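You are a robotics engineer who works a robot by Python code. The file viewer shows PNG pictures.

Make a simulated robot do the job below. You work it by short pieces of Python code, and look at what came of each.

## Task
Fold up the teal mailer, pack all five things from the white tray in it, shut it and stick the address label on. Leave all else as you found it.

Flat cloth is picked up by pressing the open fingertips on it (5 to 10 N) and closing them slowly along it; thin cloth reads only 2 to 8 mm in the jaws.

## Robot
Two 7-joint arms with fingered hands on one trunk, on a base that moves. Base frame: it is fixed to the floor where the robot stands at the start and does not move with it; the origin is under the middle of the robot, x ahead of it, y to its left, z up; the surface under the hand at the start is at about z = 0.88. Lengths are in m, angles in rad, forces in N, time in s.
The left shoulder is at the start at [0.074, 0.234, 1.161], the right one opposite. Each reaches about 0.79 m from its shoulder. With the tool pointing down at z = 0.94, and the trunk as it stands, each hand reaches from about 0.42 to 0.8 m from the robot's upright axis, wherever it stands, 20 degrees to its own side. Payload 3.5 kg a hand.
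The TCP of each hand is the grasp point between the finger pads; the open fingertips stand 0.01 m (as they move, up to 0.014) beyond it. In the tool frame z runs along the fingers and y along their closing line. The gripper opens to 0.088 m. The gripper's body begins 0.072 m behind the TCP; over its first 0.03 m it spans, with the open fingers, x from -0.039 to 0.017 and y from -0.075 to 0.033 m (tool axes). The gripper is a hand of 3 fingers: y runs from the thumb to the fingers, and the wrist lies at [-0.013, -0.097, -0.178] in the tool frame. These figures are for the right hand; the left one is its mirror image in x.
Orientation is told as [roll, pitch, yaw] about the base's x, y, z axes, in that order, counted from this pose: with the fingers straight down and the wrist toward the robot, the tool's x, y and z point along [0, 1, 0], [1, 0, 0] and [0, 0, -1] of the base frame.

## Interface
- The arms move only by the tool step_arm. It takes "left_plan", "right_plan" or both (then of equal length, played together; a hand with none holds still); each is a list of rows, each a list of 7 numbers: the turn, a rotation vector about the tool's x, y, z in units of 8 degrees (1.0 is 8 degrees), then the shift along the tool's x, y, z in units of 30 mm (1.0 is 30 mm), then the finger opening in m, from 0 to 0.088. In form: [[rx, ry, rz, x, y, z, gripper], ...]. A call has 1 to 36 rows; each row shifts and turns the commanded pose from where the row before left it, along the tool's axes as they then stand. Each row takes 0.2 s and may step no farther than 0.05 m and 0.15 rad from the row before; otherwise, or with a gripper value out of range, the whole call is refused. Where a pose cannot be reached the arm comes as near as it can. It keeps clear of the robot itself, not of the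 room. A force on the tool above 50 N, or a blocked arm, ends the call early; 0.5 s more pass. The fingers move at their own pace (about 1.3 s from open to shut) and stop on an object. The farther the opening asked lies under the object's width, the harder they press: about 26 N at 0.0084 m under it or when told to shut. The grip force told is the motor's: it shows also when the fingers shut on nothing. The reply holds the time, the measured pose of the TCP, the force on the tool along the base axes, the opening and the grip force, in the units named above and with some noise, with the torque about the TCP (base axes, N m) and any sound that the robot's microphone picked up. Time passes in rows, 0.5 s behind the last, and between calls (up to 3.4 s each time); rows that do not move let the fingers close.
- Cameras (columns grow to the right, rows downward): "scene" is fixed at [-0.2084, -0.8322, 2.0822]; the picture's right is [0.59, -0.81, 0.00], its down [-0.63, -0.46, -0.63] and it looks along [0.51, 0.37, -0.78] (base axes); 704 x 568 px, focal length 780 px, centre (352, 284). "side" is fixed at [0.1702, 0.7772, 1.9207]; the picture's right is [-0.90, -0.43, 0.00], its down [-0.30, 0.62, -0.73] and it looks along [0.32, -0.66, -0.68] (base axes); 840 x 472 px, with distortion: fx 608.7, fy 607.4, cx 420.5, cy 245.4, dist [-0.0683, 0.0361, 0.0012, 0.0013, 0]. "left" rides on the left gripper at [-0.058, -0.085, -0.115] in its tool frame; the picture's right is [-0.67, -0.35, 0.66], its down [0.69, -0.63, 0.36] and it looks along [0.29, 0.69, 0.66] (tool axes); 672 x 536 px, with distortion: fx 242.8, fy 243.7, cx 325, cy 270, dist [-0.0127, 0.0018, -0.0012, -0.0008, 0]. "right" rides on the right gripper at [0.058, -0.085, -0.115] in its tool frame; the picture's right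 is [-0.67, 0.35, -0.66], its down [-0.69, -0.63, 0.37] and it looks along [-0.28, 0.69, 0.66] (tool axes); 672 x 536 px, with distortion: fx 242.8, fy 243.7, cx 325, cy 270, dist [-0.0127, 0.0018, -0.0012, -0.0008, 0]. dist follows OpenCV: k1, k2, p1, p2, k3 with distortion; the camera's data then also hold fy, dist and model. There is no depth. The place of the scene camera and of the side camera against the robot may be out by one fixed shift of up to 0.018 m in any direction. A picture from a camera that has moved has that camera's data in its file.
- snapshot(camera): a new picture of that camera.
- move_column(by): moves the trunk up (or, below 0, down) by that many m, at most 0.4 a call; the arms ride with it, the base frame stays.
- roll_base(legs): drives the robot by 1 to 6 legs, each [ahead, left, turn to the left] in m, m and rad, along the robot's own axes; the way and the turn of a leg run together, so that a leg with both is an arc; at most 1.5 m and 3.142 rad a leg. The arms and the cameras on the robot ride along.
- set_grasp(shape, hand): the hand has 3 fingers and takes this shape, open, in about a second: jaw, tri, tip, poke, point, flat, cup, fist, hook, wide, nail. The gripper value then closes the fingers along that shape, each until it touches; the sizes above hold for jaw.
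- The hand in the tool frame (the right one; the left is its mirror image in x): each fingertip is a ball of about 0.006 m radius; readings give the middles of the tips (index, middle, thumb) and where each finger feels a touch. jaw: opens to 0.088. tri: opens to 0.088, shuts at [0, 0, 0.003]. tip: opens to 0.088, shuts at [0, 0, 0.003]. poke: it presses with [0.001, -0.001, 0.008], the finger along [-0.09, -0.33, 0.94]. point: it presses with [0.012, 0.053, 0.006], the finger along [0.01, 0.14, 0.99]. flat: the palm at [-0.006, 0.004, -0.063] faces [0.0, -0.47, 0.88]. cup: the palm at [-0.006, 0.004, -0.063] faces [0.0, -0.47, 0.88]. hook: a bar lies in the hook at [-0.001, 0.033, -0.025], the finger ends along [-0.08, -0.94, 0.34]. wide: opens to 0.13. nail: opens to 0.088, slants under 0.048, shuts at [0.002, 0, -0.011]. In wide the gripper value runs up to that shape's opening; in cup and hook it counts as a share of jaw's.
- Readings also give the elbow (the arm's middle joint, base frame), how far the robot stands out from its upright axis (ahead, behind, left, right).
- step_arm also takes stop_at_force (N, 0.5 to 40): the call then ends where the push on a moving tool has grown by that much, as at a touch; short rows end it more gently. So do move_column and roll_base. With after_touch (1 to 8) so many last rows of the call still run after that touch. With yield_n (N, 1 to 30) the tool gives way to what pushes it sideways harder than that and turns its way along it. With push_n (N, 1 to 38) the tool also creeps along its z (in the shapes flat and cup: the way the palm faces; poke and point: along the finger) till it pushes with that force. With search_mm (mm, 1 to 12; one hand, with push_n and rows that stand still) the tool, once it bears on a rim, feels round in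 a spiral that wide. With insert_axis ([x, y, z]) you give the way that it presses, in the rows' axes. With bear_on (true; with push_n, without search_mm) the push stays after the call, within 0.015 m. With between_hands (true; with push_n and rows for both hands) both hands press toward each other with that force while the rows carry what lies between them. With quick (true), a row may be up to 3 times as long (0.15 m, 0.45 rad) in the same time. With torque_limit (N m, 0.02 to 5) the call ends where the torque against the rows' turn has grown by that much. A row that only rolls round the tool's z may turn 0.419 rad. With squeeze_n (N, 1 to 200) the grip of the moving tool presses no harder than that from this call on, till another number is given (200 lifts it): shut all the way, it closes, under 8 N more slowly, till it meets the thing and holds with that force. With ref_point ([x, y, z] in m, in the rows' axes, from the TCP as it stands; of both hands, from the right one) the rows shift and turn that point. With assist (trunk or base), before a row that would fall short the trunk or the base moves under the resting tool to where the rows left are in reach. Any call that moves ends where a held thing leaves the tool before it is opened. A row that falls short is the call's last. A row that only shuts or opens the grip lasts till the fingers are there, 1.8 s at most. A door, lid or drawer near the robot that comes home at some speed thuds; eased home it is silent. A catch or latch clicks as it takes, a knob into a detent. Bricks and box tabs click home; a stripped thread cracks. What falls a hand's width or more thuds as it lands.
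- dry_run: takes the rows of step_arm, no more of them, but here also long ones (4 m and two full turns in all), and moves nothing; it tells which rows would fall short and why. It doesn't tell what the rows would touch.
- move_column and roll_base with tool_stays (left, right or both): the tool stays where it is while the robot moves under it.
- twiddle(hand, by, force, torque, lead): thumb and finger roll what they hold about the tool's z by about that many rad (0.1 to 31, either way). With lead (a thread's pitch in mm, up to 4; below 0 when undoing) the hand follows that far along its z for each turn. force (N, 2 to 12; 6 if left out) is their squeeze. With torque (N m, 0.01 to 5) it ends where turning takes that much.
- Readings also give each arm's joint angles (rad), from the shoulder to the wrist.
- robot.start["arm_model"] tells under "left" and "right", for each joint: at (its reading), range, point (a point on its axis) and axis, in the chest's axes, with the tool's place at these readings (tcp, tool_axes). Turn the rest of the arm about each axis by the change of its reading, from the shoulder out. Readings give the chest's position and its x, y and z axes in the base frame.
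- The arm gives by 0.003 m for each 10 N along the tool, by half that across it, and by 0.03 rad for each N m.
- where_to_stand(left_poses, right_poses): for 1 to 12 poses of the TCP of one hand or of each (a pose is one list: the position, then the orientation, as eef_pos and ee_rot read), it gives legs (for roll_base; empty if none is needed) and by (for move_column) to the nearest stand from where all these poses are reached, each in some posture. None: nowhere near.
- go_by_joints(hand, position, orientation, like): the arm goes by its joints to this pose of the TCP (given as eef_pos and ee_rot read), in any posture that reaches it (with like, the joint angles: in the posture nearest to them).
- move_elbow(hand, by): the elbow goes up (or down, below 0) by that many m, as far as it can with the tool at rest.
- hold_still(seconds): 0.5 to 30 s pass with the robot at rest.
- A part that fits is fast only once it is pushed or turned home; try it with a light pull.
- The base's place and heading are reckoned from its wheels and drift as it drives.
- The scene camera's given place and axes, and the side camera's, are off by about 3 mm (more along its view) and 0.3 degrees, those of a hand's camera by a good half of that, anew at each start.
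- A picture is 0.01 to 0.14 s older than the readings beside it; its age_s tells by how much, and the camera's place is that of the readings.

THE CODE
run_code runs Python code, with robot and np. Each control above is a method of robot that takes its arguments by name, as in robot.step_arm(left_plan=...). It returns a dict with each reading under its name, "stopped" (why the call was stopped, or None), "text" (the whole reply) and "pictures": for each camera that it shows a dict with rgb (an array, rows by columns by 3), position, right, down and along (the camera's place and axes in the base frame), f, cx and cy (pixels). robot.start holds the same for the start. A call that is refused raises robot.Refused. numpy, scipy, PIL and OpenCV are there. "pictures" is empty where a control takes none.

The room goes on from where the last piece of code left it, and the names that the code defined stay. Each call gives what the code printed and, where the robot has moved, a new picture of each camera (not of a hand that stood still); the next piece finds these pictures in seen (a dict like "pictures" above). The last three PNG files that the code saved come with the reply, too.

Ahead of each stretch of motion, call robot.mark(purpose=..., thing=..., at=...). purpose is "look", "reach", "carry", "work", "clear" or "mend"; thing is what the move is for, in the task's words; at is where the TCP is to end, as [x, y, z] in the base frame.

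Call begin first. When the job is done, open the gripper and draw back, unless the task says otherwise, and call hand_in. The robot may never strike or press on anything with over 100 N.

Request:
begin()

```text
The code runs in /workdir/runs/start0.
time_s: 0.0
left_eef_pos: [0.5532, -0.0172, 1.1779]
left_ee_rot: [0.002, 0.0, 0.001]
left_ft_force: [0.4, 0.0, 0.0]
left_torque: [0.02, 0.0, -0.02]
left_grip_width: 0.0877
left_gripper_force: 0.0
left_shape: jaw
left_fingertips: [[-0.0054, 0.0489, 0.0018], [0.009, 0.0497, 0.0029], [-0.0003, -0.0506, 0.0008]]
left_joint angles: [1.667, 0.265, -0.475, 1.393, 1.808, -2.768, 2.103]
left_elbow: [0.3742, 0.1912, 1.1623]
right_eef_pos: [0.3177, -0.4173, 1.1267]
right_ee_rot: [0.003, 0.002, 0.0]
right_ft_force: [0.3, 1.3, -0.3]
right_torque: [0.04, -0.01, 0.02]
right_grip_width: 0.0875
right_gripper_force: 0.0
right_shape: jaw
right_fingertips: [[0.0051, 0.0495, 0.0022], [-0.0089, 0.0497, 0.0031], [-0.0001, -0.0498, 0.0013]]
right_joint angles: [-0.661, 1.468, 1.386, 2.258, 2.229, -1.763, 1.035]
right_elbow: [-0.0079, -0.5393, 1.1677]
trunk travel left (down, up): [-0.225, 0.23]
robot x, y, heading: [-0.0002, -0.0, 0.004]
stands out: [0.617, 0.23, 0.301, 0.607]
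chest position: [0.0147, -0.0015, 1.1485]
chest axes: [[0.9898, 0.0003, -0.1421], [0.0, 1.0, 0.0018], [0.1421, -0.0018, 0.9898]]
at 0 s; pictures: scene, right, left, side
```

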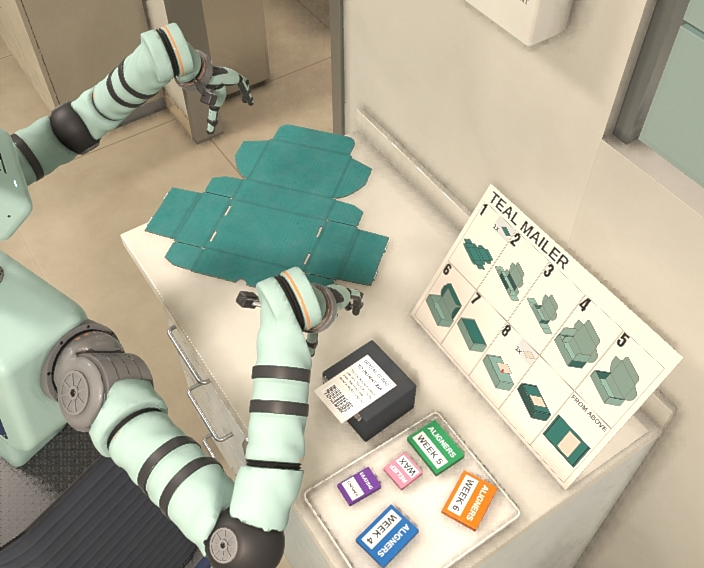

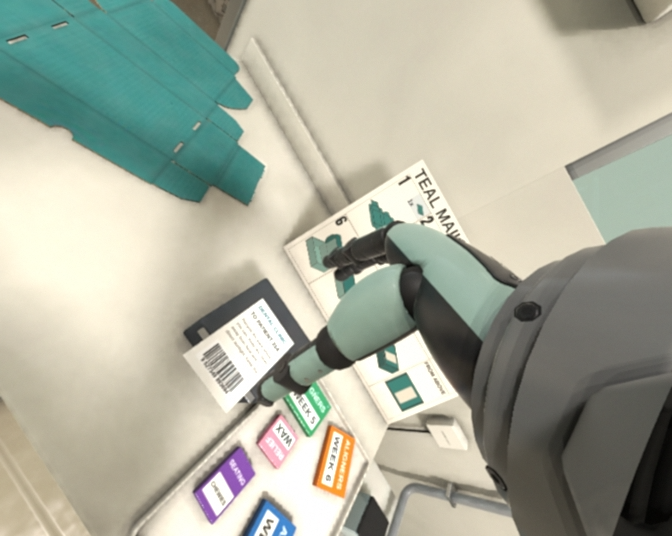

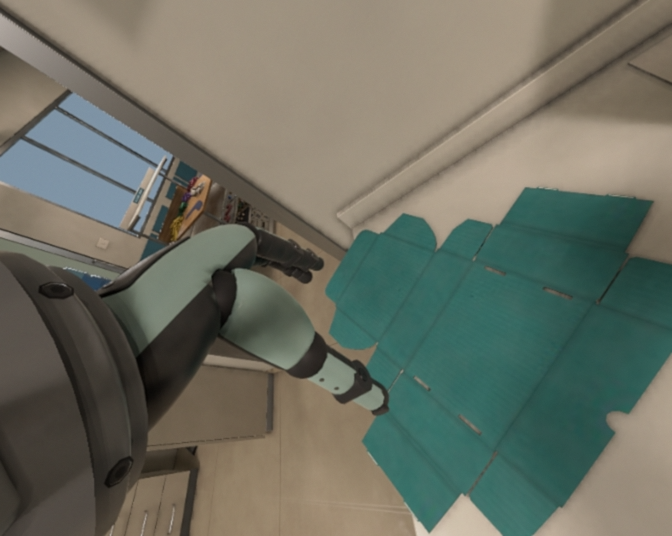

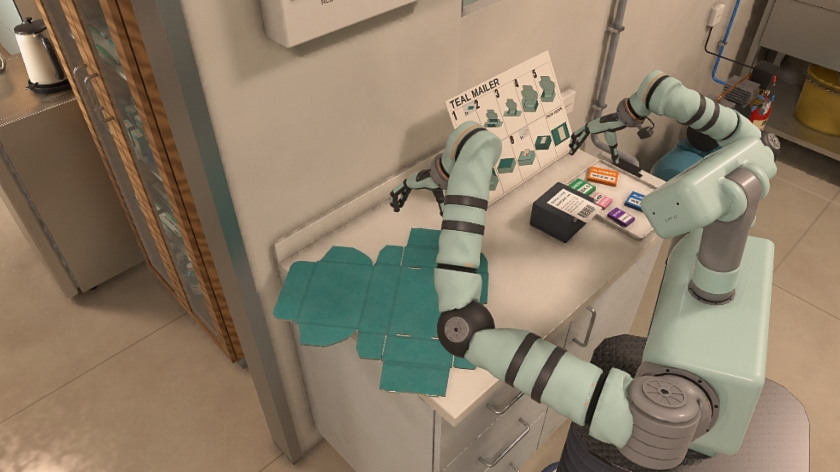

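```python
from PIL import Image
import cv2, os
print(robot.start.keys())
P=robot.start['pictures']
for k,v in P.items():
    print(k,{a:(b if a!='rgb' else b.shape) for a,b in v.items()})
    Image.fromarray(v['rgb']).save(f'start_{k}.png')
def crop(img,box,s,name):
    im=Image.fromarray(img).crop(box); im=im.resize((int(im.width*s),int(im.height*s)),Image.LANCZOS); im.save(name); return im
crop(P['scene']['rgb'],(400,170,700,500),4,'c1.png')
crop(P['scene']['rgb'],(130,110,410,310),5,'c2.png')
print(robot.start['arm_model'])
print(os.getcwd())
```

```text
dict_keys(['stopped', 'text', 'time_s', 'left_eef_pos', 'left_ee_rot', 'left_ft_force', 'left_torque', 'left_grip_width', 'left_gripper_force', 'left_shape', 'left_fingertips', 'left_joint angles', 'left_elbow', 'right_eef_pos', 'right_ee_rot', 'right_ft_force', 'right_torque', 'right_grip_width', 'right_gripper_force', 'right_shape', 'right_fingertips', 'right_joint angles', 'right_elbow', 'trunk travel left (down, up)', 'robot x, y, heading', 'stands out', 'chest position', 'chest axes', 'pictures', 'arm_model'])
scene {'position': array([-0.2084, -0.8322,  2.0822]), 'right': array([ 0.5901, -0.8074,  0.    ]), 'down': array([-0.6296, -0.4602, -0.6259]), 'along': array([ 0.5054,  0.3694, -0.7799]), 'f': 780.3, 'cx': 352.0, 'cy': 284.0, 'age_s': 0.121, 'rgb': (568, 704, 3)}
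right {'position': array([ 0.2322, -0.3577,  1.2431]), 'right': array([ 0.3502, -0.6697,  0.6548]), 'down': array([-0.6291, -0.6862, -0.3653]), 'along': array([ 0.694 , -0.2839, -0.6616]), 'f': 242.8, 'cx': 325.0, 'cy': 270.0, 'fy': 243.7, 'dist': array([-0.0127,  0.0018, -0.0012, -0.0008,  0.    ]), 'model': 'radial', 'age_s': 0.131, 'rgb': (536, 672, 3)}
left {'position': array([ 0.4683, -0.0748,  1.295 ]), 'right': array([-0.3492, -0.669 , -0.6561]), 'down': array([-0.6299,  0.686 , -0.3642]), 'along': array([ 0.6937,  0.2861, -0.6609]), 'f': 242.8, 'cx': 325.0, 'cy': 270.0, 'fy': 243.7, 'dist': array([-0.0127,  0.0018, -0.0012, -0.0008,  0.    ]), 'model': 'radial', 'age_s': 0.117, 'rgb': (536, 672, 3)}
side {'position': array([0.1702, 0.7772, 1.9207]), 'right': array([-0.9016, -0.4325,  0.    ]), 'down': array([-0.2962,  0.6175, -0.7287]), 'along': array([ 0.3152, -0.657 , -0.6849]), 'f': 608.7, 'cx': 420.5, 'cy': 245.4, 'fy': 607.4, 'dist': array([-0.0683,  0.0361,  0.0012,  0.0013,  0.    ]), 'model': 'radial', 'age_s': 0.14, 'rgb': (472, 840, 3)}
{'left': {'at': [1.66644, 0.26616, -0.47403, 1.3933, 1.80746, -2.76739, 2.10365], 'range': [[-1.15192, 2.96706], [-0.40143, 2.56563], [-2.56563, 2.56563], [0.03491, 2.51327], [-2.86234, 2.86234], [-2.86234, 2.86234], [-3.00197, 3.00197]], 'point': [[0.0371, 0.175, 0.0006], [0.0569, 0.236, 0.0214], [0.1468, 0.2305, 0.0289], [0.3535, 0.1977, 0.0671], [0.3891, 0.1359, 0.1312], [0.4037, 0.0006, 0.2701], [0.4428, 0.0005, 0.2314]], 'axis': [[0.0005, -0.9559, -0.2938], [-0.0979, -0.2925, 0.9513], [-0.9946, 0.0606, -0.0837], [0.0151, -0.7156, -0.6983], [-0.075, 0.6956, -0.7145], [-0.8799, 0.4401, -0.1793], [-0.7106, 0.0024, 0.7036]], 'slides': [False, False, False, False, False, False, False], 'tcp': [0.5252, -0.0126, 0.1081], 'tool_axes':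 [[0.0007, 1.0, -0.0027], [0.9896, -0.0003, 0.1441], [0.1441, -0.0028, -0.9896]]}, 'right': {'at': [-0.66183, 1.4673, 1.38544, 2.25846, 2.22913, -1.76366, 1.03498], 'range': [[-1.15192, 2.96706], [-0.40143, 2.56563], [-2.56563, 2.56563], [0.03491, 2.51327], [-2.86234, 2.86234], [-2.86234, 2.86234], [-3.00197, 3.00197]], 'point': [[0.037, -0.171, 0.0012], [0.0248, -0.2371, 0.0053], [0.0029, -0.3247, 0.0032], [-0.0278, -0.5347, 0.0183], [0.0431, -0.517, 0.0805], [0.1779, -0.4259, 0.1868], [0.217, -0.426, 0.1481]], 'axis': [[-0.001, -0.9548, 0.2972], [-0.7902, 0.1829, 0.5849], [-0.2415, -0.9701, -0.0229], [-0.6729, 0.1504, 0.7243], [0.6936, 0.4688, 0.547], [0.8796, -0.4414, 0.1774], [0.7099, -0.0014, -0.7043]], 'slides': [False, False, False, False, False, False, False], 'tcp': [0.2993, -0.4135, 0.0247], 'tool_axes': [[-0.0003, 1.0, -0.0023], [0.9897, 0.0006, 0.1431], [0.1431, -0.0022, -0.9897]]}}
/workdir/runs/start0
at 0 s; pictures: start_side.png, c1.png, c2.png
```

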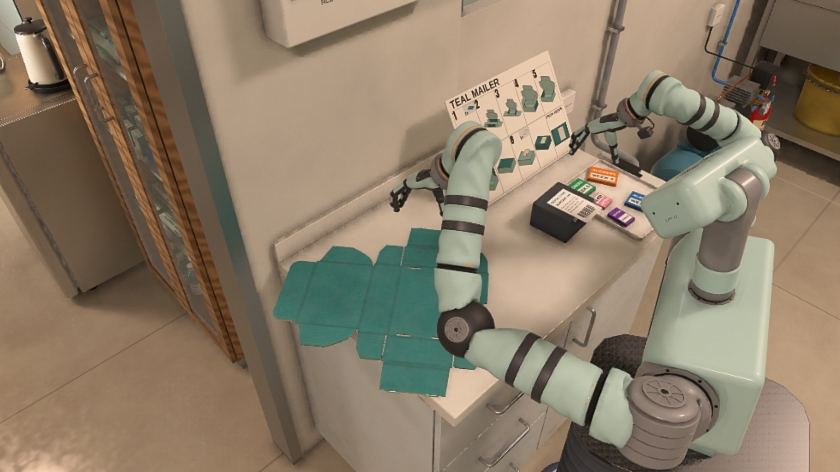

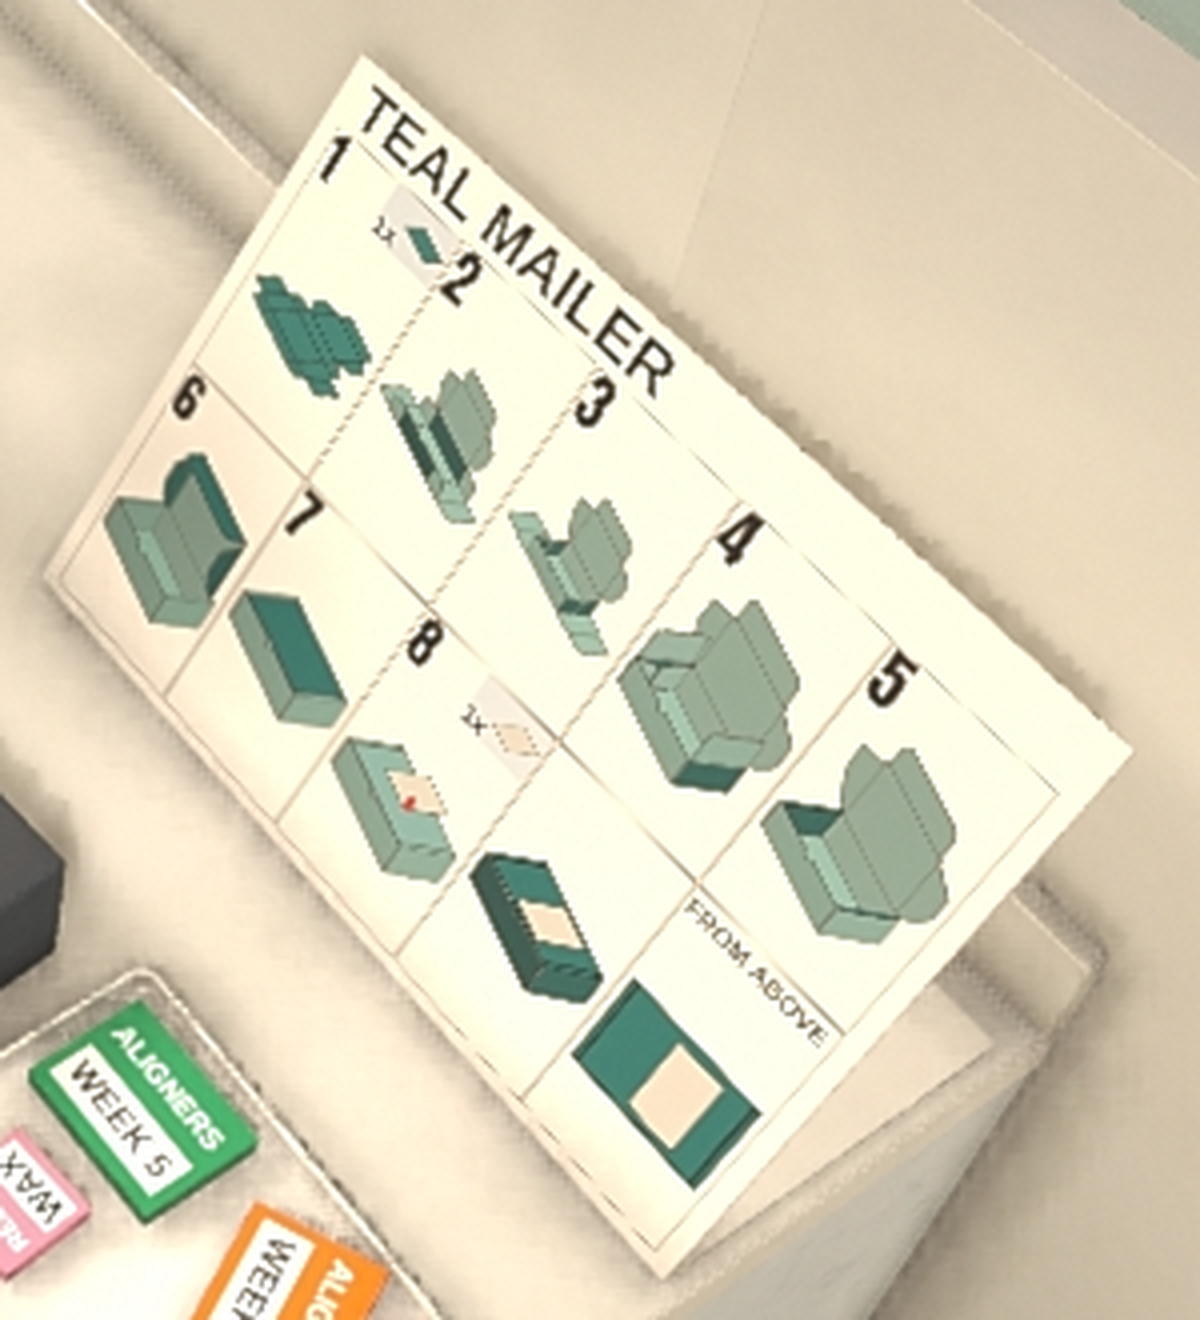

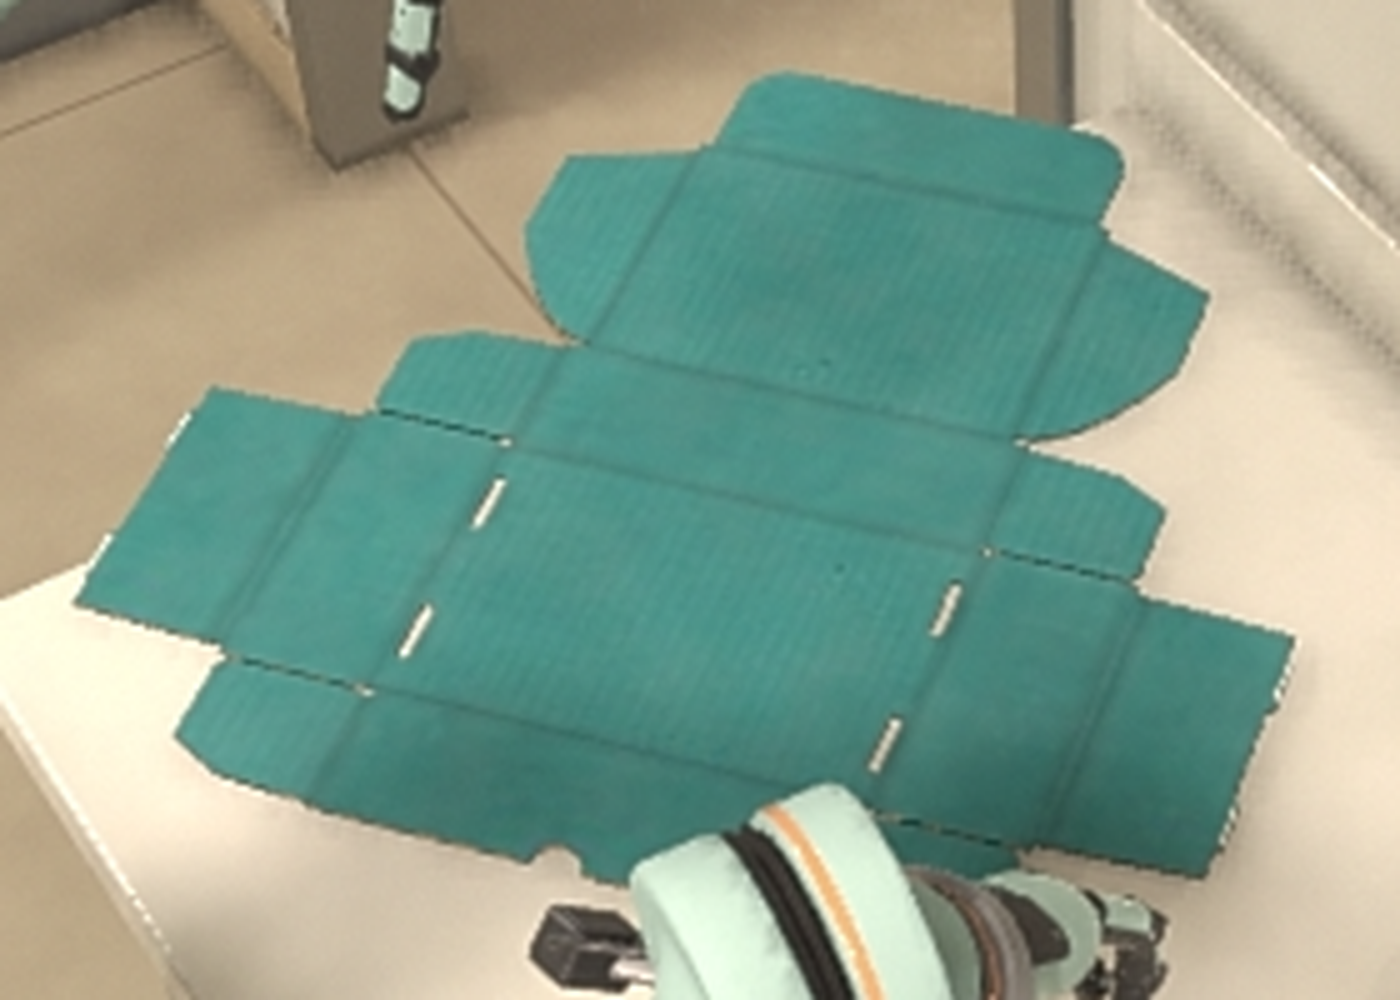

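```python
def proj(c,X):
    X=np.asarray(X,float); d=X-np.array(c['position'])
    x=d@np.array(c['right']); y=d@np.array(c['down']); z=d@np.array(c['along'])
    z=np.where(z<1e-3,1e-3,z)
    x=x/z;y=y/z
    if 'dist' in c and c['dist'] is not None:
        k1,k2,p1,p2,k3=c['dist']; r2=x*x+y*y; r2=np.minimum(r2,6)
        f=1+k1*r2+k2*r2*r2+k3*r2**3
        x,y=x*f+2*p1*x*y+p2*(r2+2*x*x), y*f+p1*(r2+2*y*y)+2*p2*x*y
    return np.stack([c['cx']+c['f']*x, c['cy']+c.get('fy',c['f'])*y],-1)
def ray(c,uv):
    u,v=uv
    if 'dist' in c and c['dist'] is not None:
        K=np.array([[c['f'],0,c['cx']],[0,c.get('fy',c['f']),c['cy']],[0,0,1]])
        x,y=cv2.undistortPointsIter(np.array([[[u,v]]],float),K,np.array(c['dist'],float),None,None,(3,50,1e-9))[0,0]
    else: x=(u-c['cx'])/c['f']; y=(v-c['cy'])/c['f']
    d=np.array(c['along'])+x*np.array(c['right'])+y*np.array(c['down'])
    return np.array(c['position'],float), d/np.linalg.norm(d)
def onz(c,uv,z):
    o,d=ray(c,uv); return o+d*(z-o[2])/d[2]
def tri(obs):
    A=np.zeros((3,3));b=np.zeros(3)
    for c,uv in obs:
        o,d=ray(c,uv); M=np.eye(3)-np.outer(d,d); A+=M;b+=M@o
    X=np.linalg.solve(A,b)
    return X,[float(np.linalg.norm(np.cross(X-ray(c,uv)[0],ray(c,uv)[1]))) for c,uv in obs]
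from PIL import ImageDraw
def ortho(c,z,xr,yr,res=0.0007,grid=0.05,name=None):
    # image up = +x, image left = +y
    xs=np.arange(xr[1],xr[0],-res); ys=np.arange(yr[1],yr[0],-res)
    Y,X=np.meshgrid(ys,xs)
    uv=proj(c,np.stack([X,Y,np.full_like(X,z)],-1)).astype(np.float32)
    im=cv2.remap(c['rgb'],uv[...,0],uv[...,1],cv2.INTER_CUBIC)
    im=Image.fromarray(im); d=ImageDraw.Draw(im)
    if grid:
        for x in np.arange(np.ceil(xr[0]/grid)*grid,xr[1],grid):
            r=(xr[1]-x)/res
            for y in np.arange(np.ceil(yr[0]/grid)*grid,yr[1],grid):
                cc=(yr[1]-y)/res; d.line([cc-3,r,cc+3,r],fill=(255,0,0)); d.line([cc,r-3,cc,r+3],fill=(255,0,0))
            d.text((2,r-5),f'{x:.2f}',fill=(255,0,0))
        for y in np.arange(np.ceil(yr[0]/grid)*grid,yr[1],grid):
            d.text(((yr[1]-y)/res-12,2),f'{y:.2f}',fill=(255,0,0))
    if name: im.save(name)
    return im
ortho(P['scene'],0.88,(0.2,0.9),(-0.85,0.4),0.0008,name='o1.png')
ortho(P['left'],0.88,(0.2,0.9),(-0.35,0.4),0.0007,name='o2.png')
ortho(P['side'],0.88,(0.2,0.9),(-0.85,0.4),0.0008,name='o3.png')
```

```text
at 0 s; pictures: o1.png, o2.png, o3.png
```

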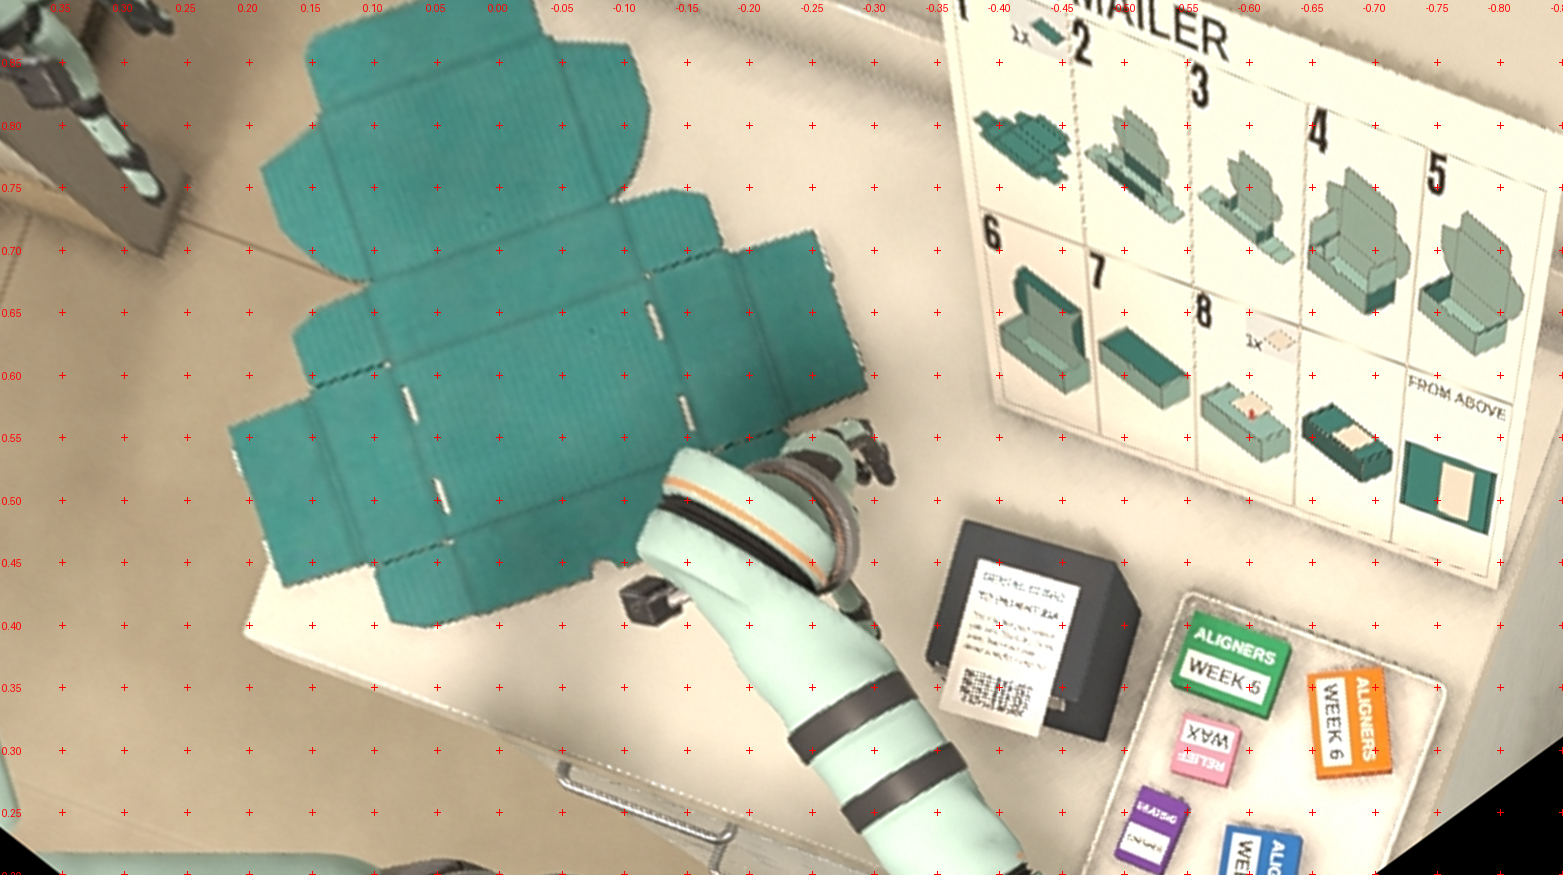

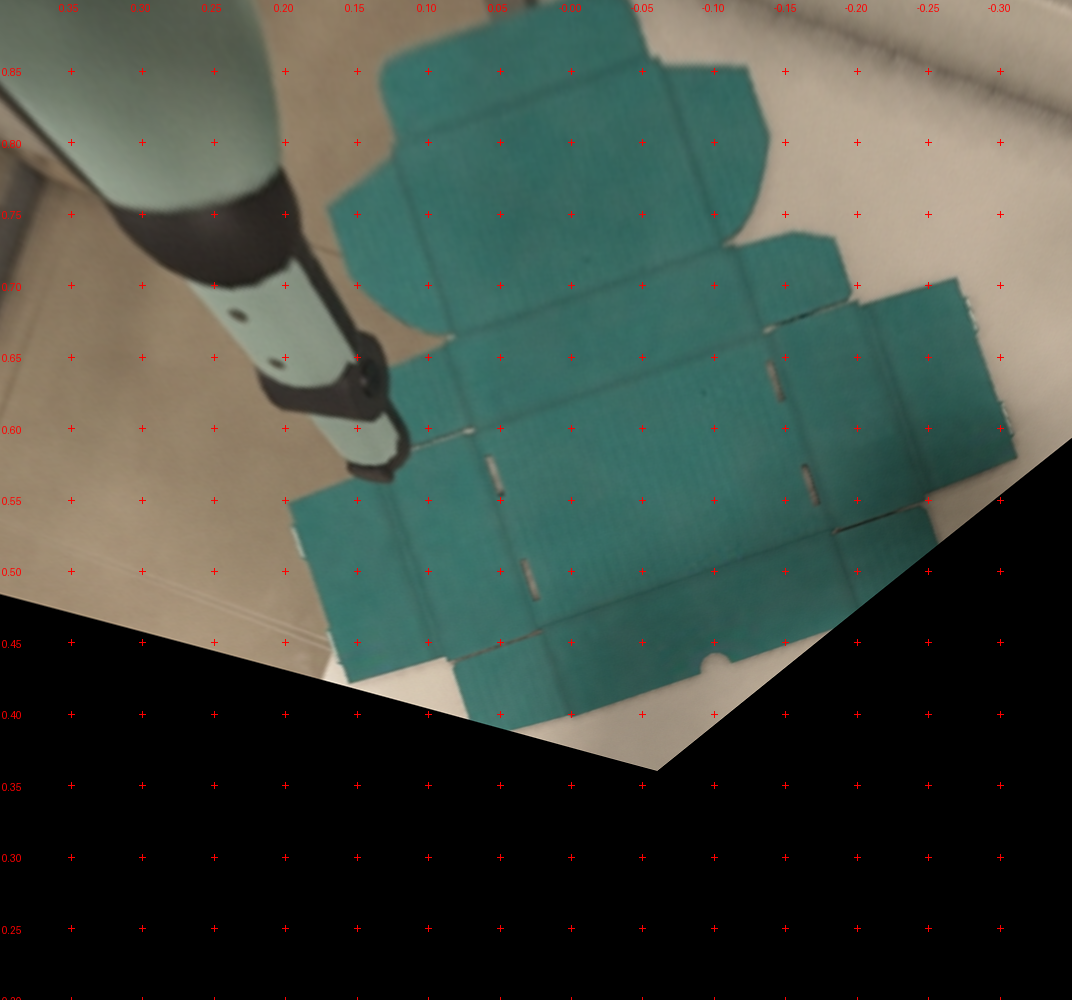

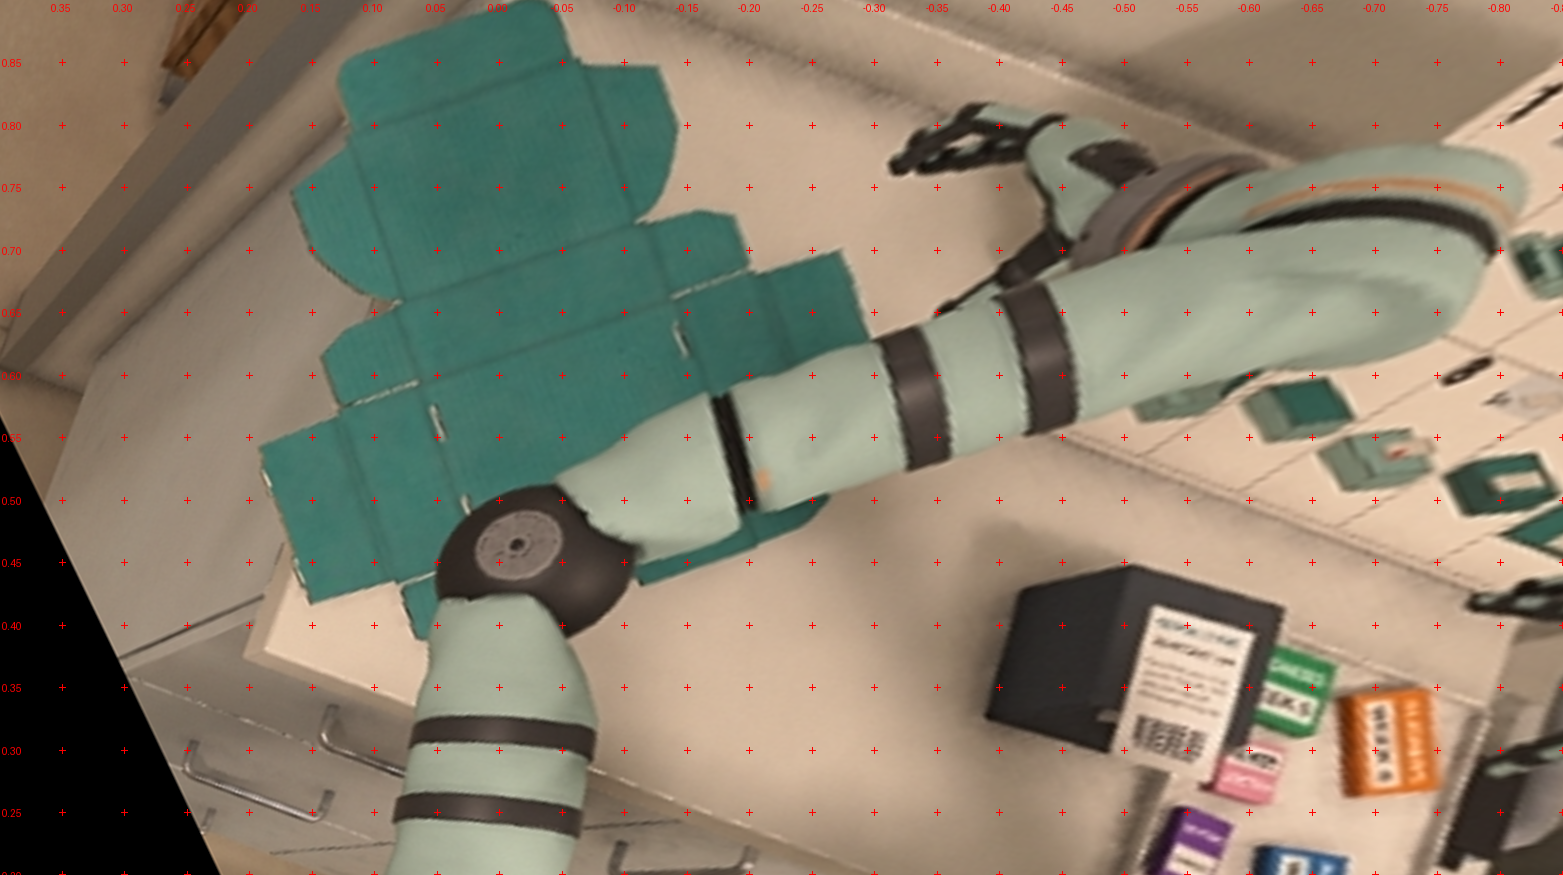

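```python
def snap(cam,n=1):
    acc=None
    for i in range(n):
        r=robot.snapshot(camera=cam); c=r['pictures'][cam]
        acc=c['rgb'].astype(float) if acc is None else acc+c['rgb']
    c=dict(c); c['rgb']=(acc/n).round().astype(np.uint8); return c
S0={k:snap(k,6) for k in ['scene','side','left','right']}
src=np.float32([[400+362/4,170+55/4],[400+1133/4,170+748/4],[400+665/4,170+1278/4],[400+43/4,170+575/4]])-0.375
dst=np.float32([[0,0],[1500,0],[1500,900],[0,900]])
H=cv2.getPerspectiveTransform(src,dst)
Image.fromarray(cv2.warpPerspective(S0['scene']['rgb'],H,(1500,900),flags=cv2.INTER_CUBIC)).save('card.png')
crop(S0['right']['rgb'],(160,140,480,536),3.5,'c1.png')
crop(S0['side']['rgb'],(430,40,680,260),5,'c2.png')
```

```text
at 0 s; pictures: card.png, c1.png, c2.png
```

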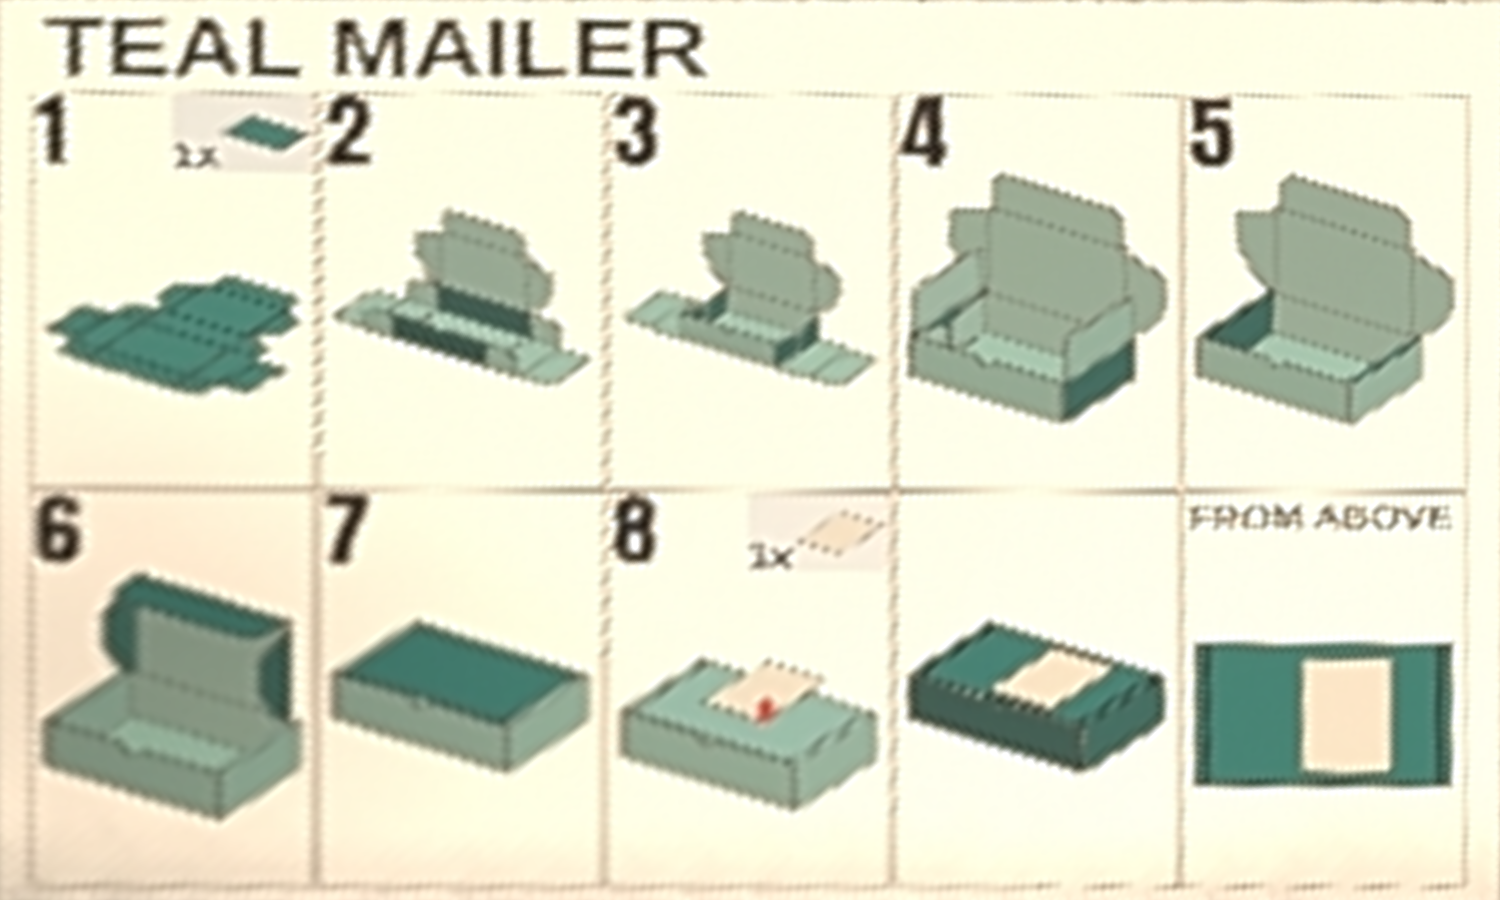

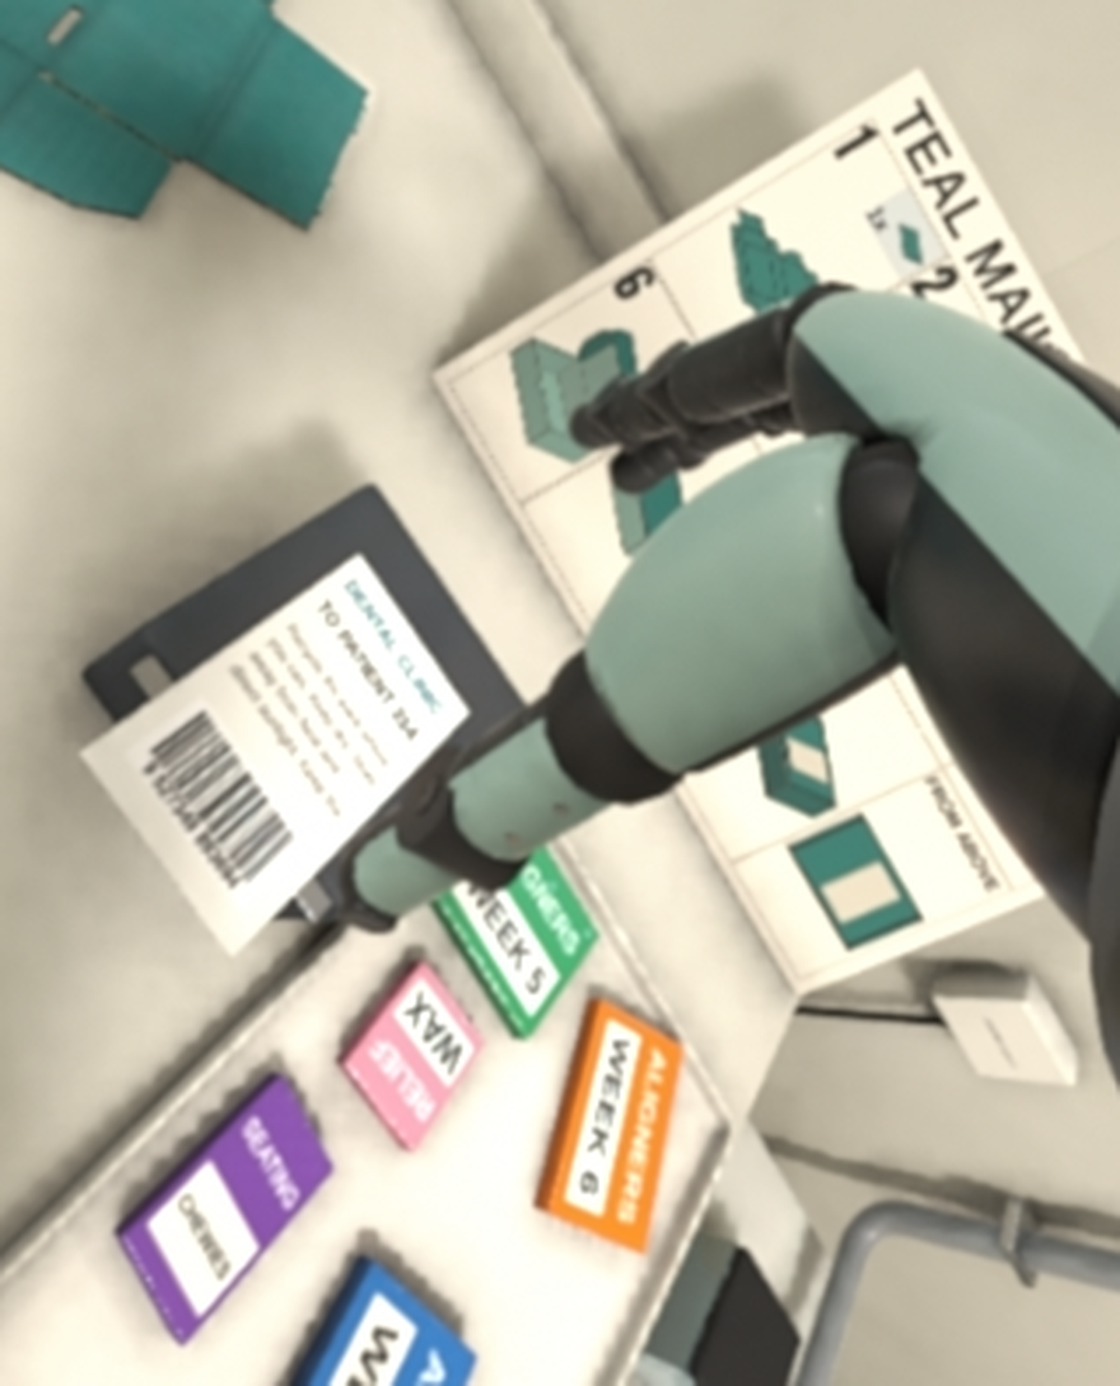

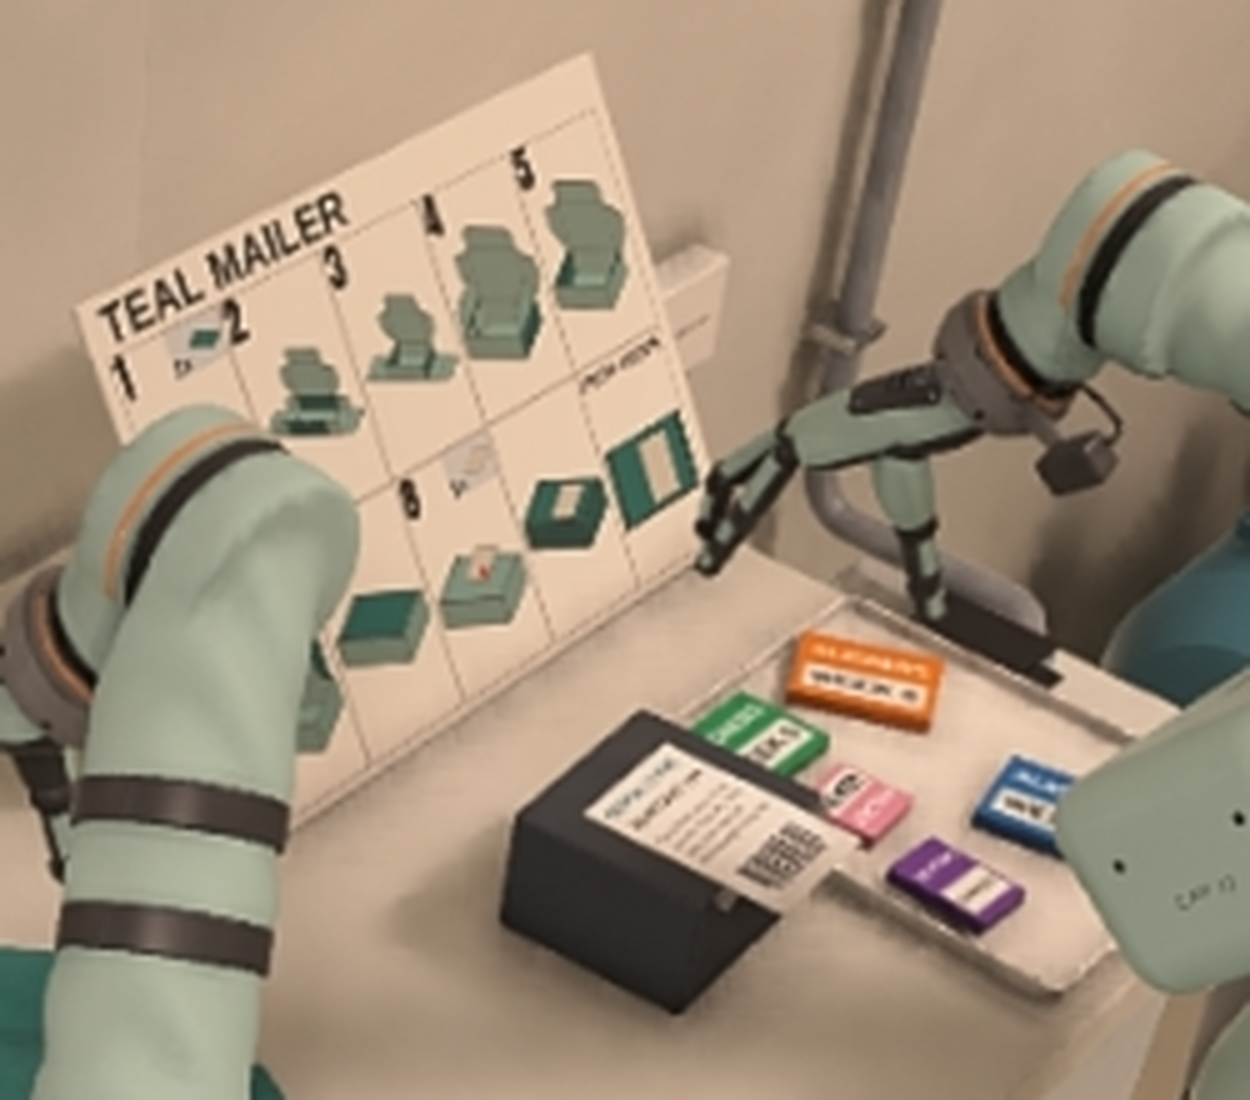

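```python
XR=(0.35,0.95);YR=(-0.35,0.25)
ortho(S0['scene'],0.88,XR,YR,0.0005,grid=0,name='o1.png')
ortho(S0['left'],0.88,XR,YR,0.0005,grid=0,name='o2.png')
ortho(S0['right'],0.88,XR,YR,0.0005,grid=0,name='o3.png')
```

```text
at 0 s; pictures: o1.png, o2.png, o3.png
```

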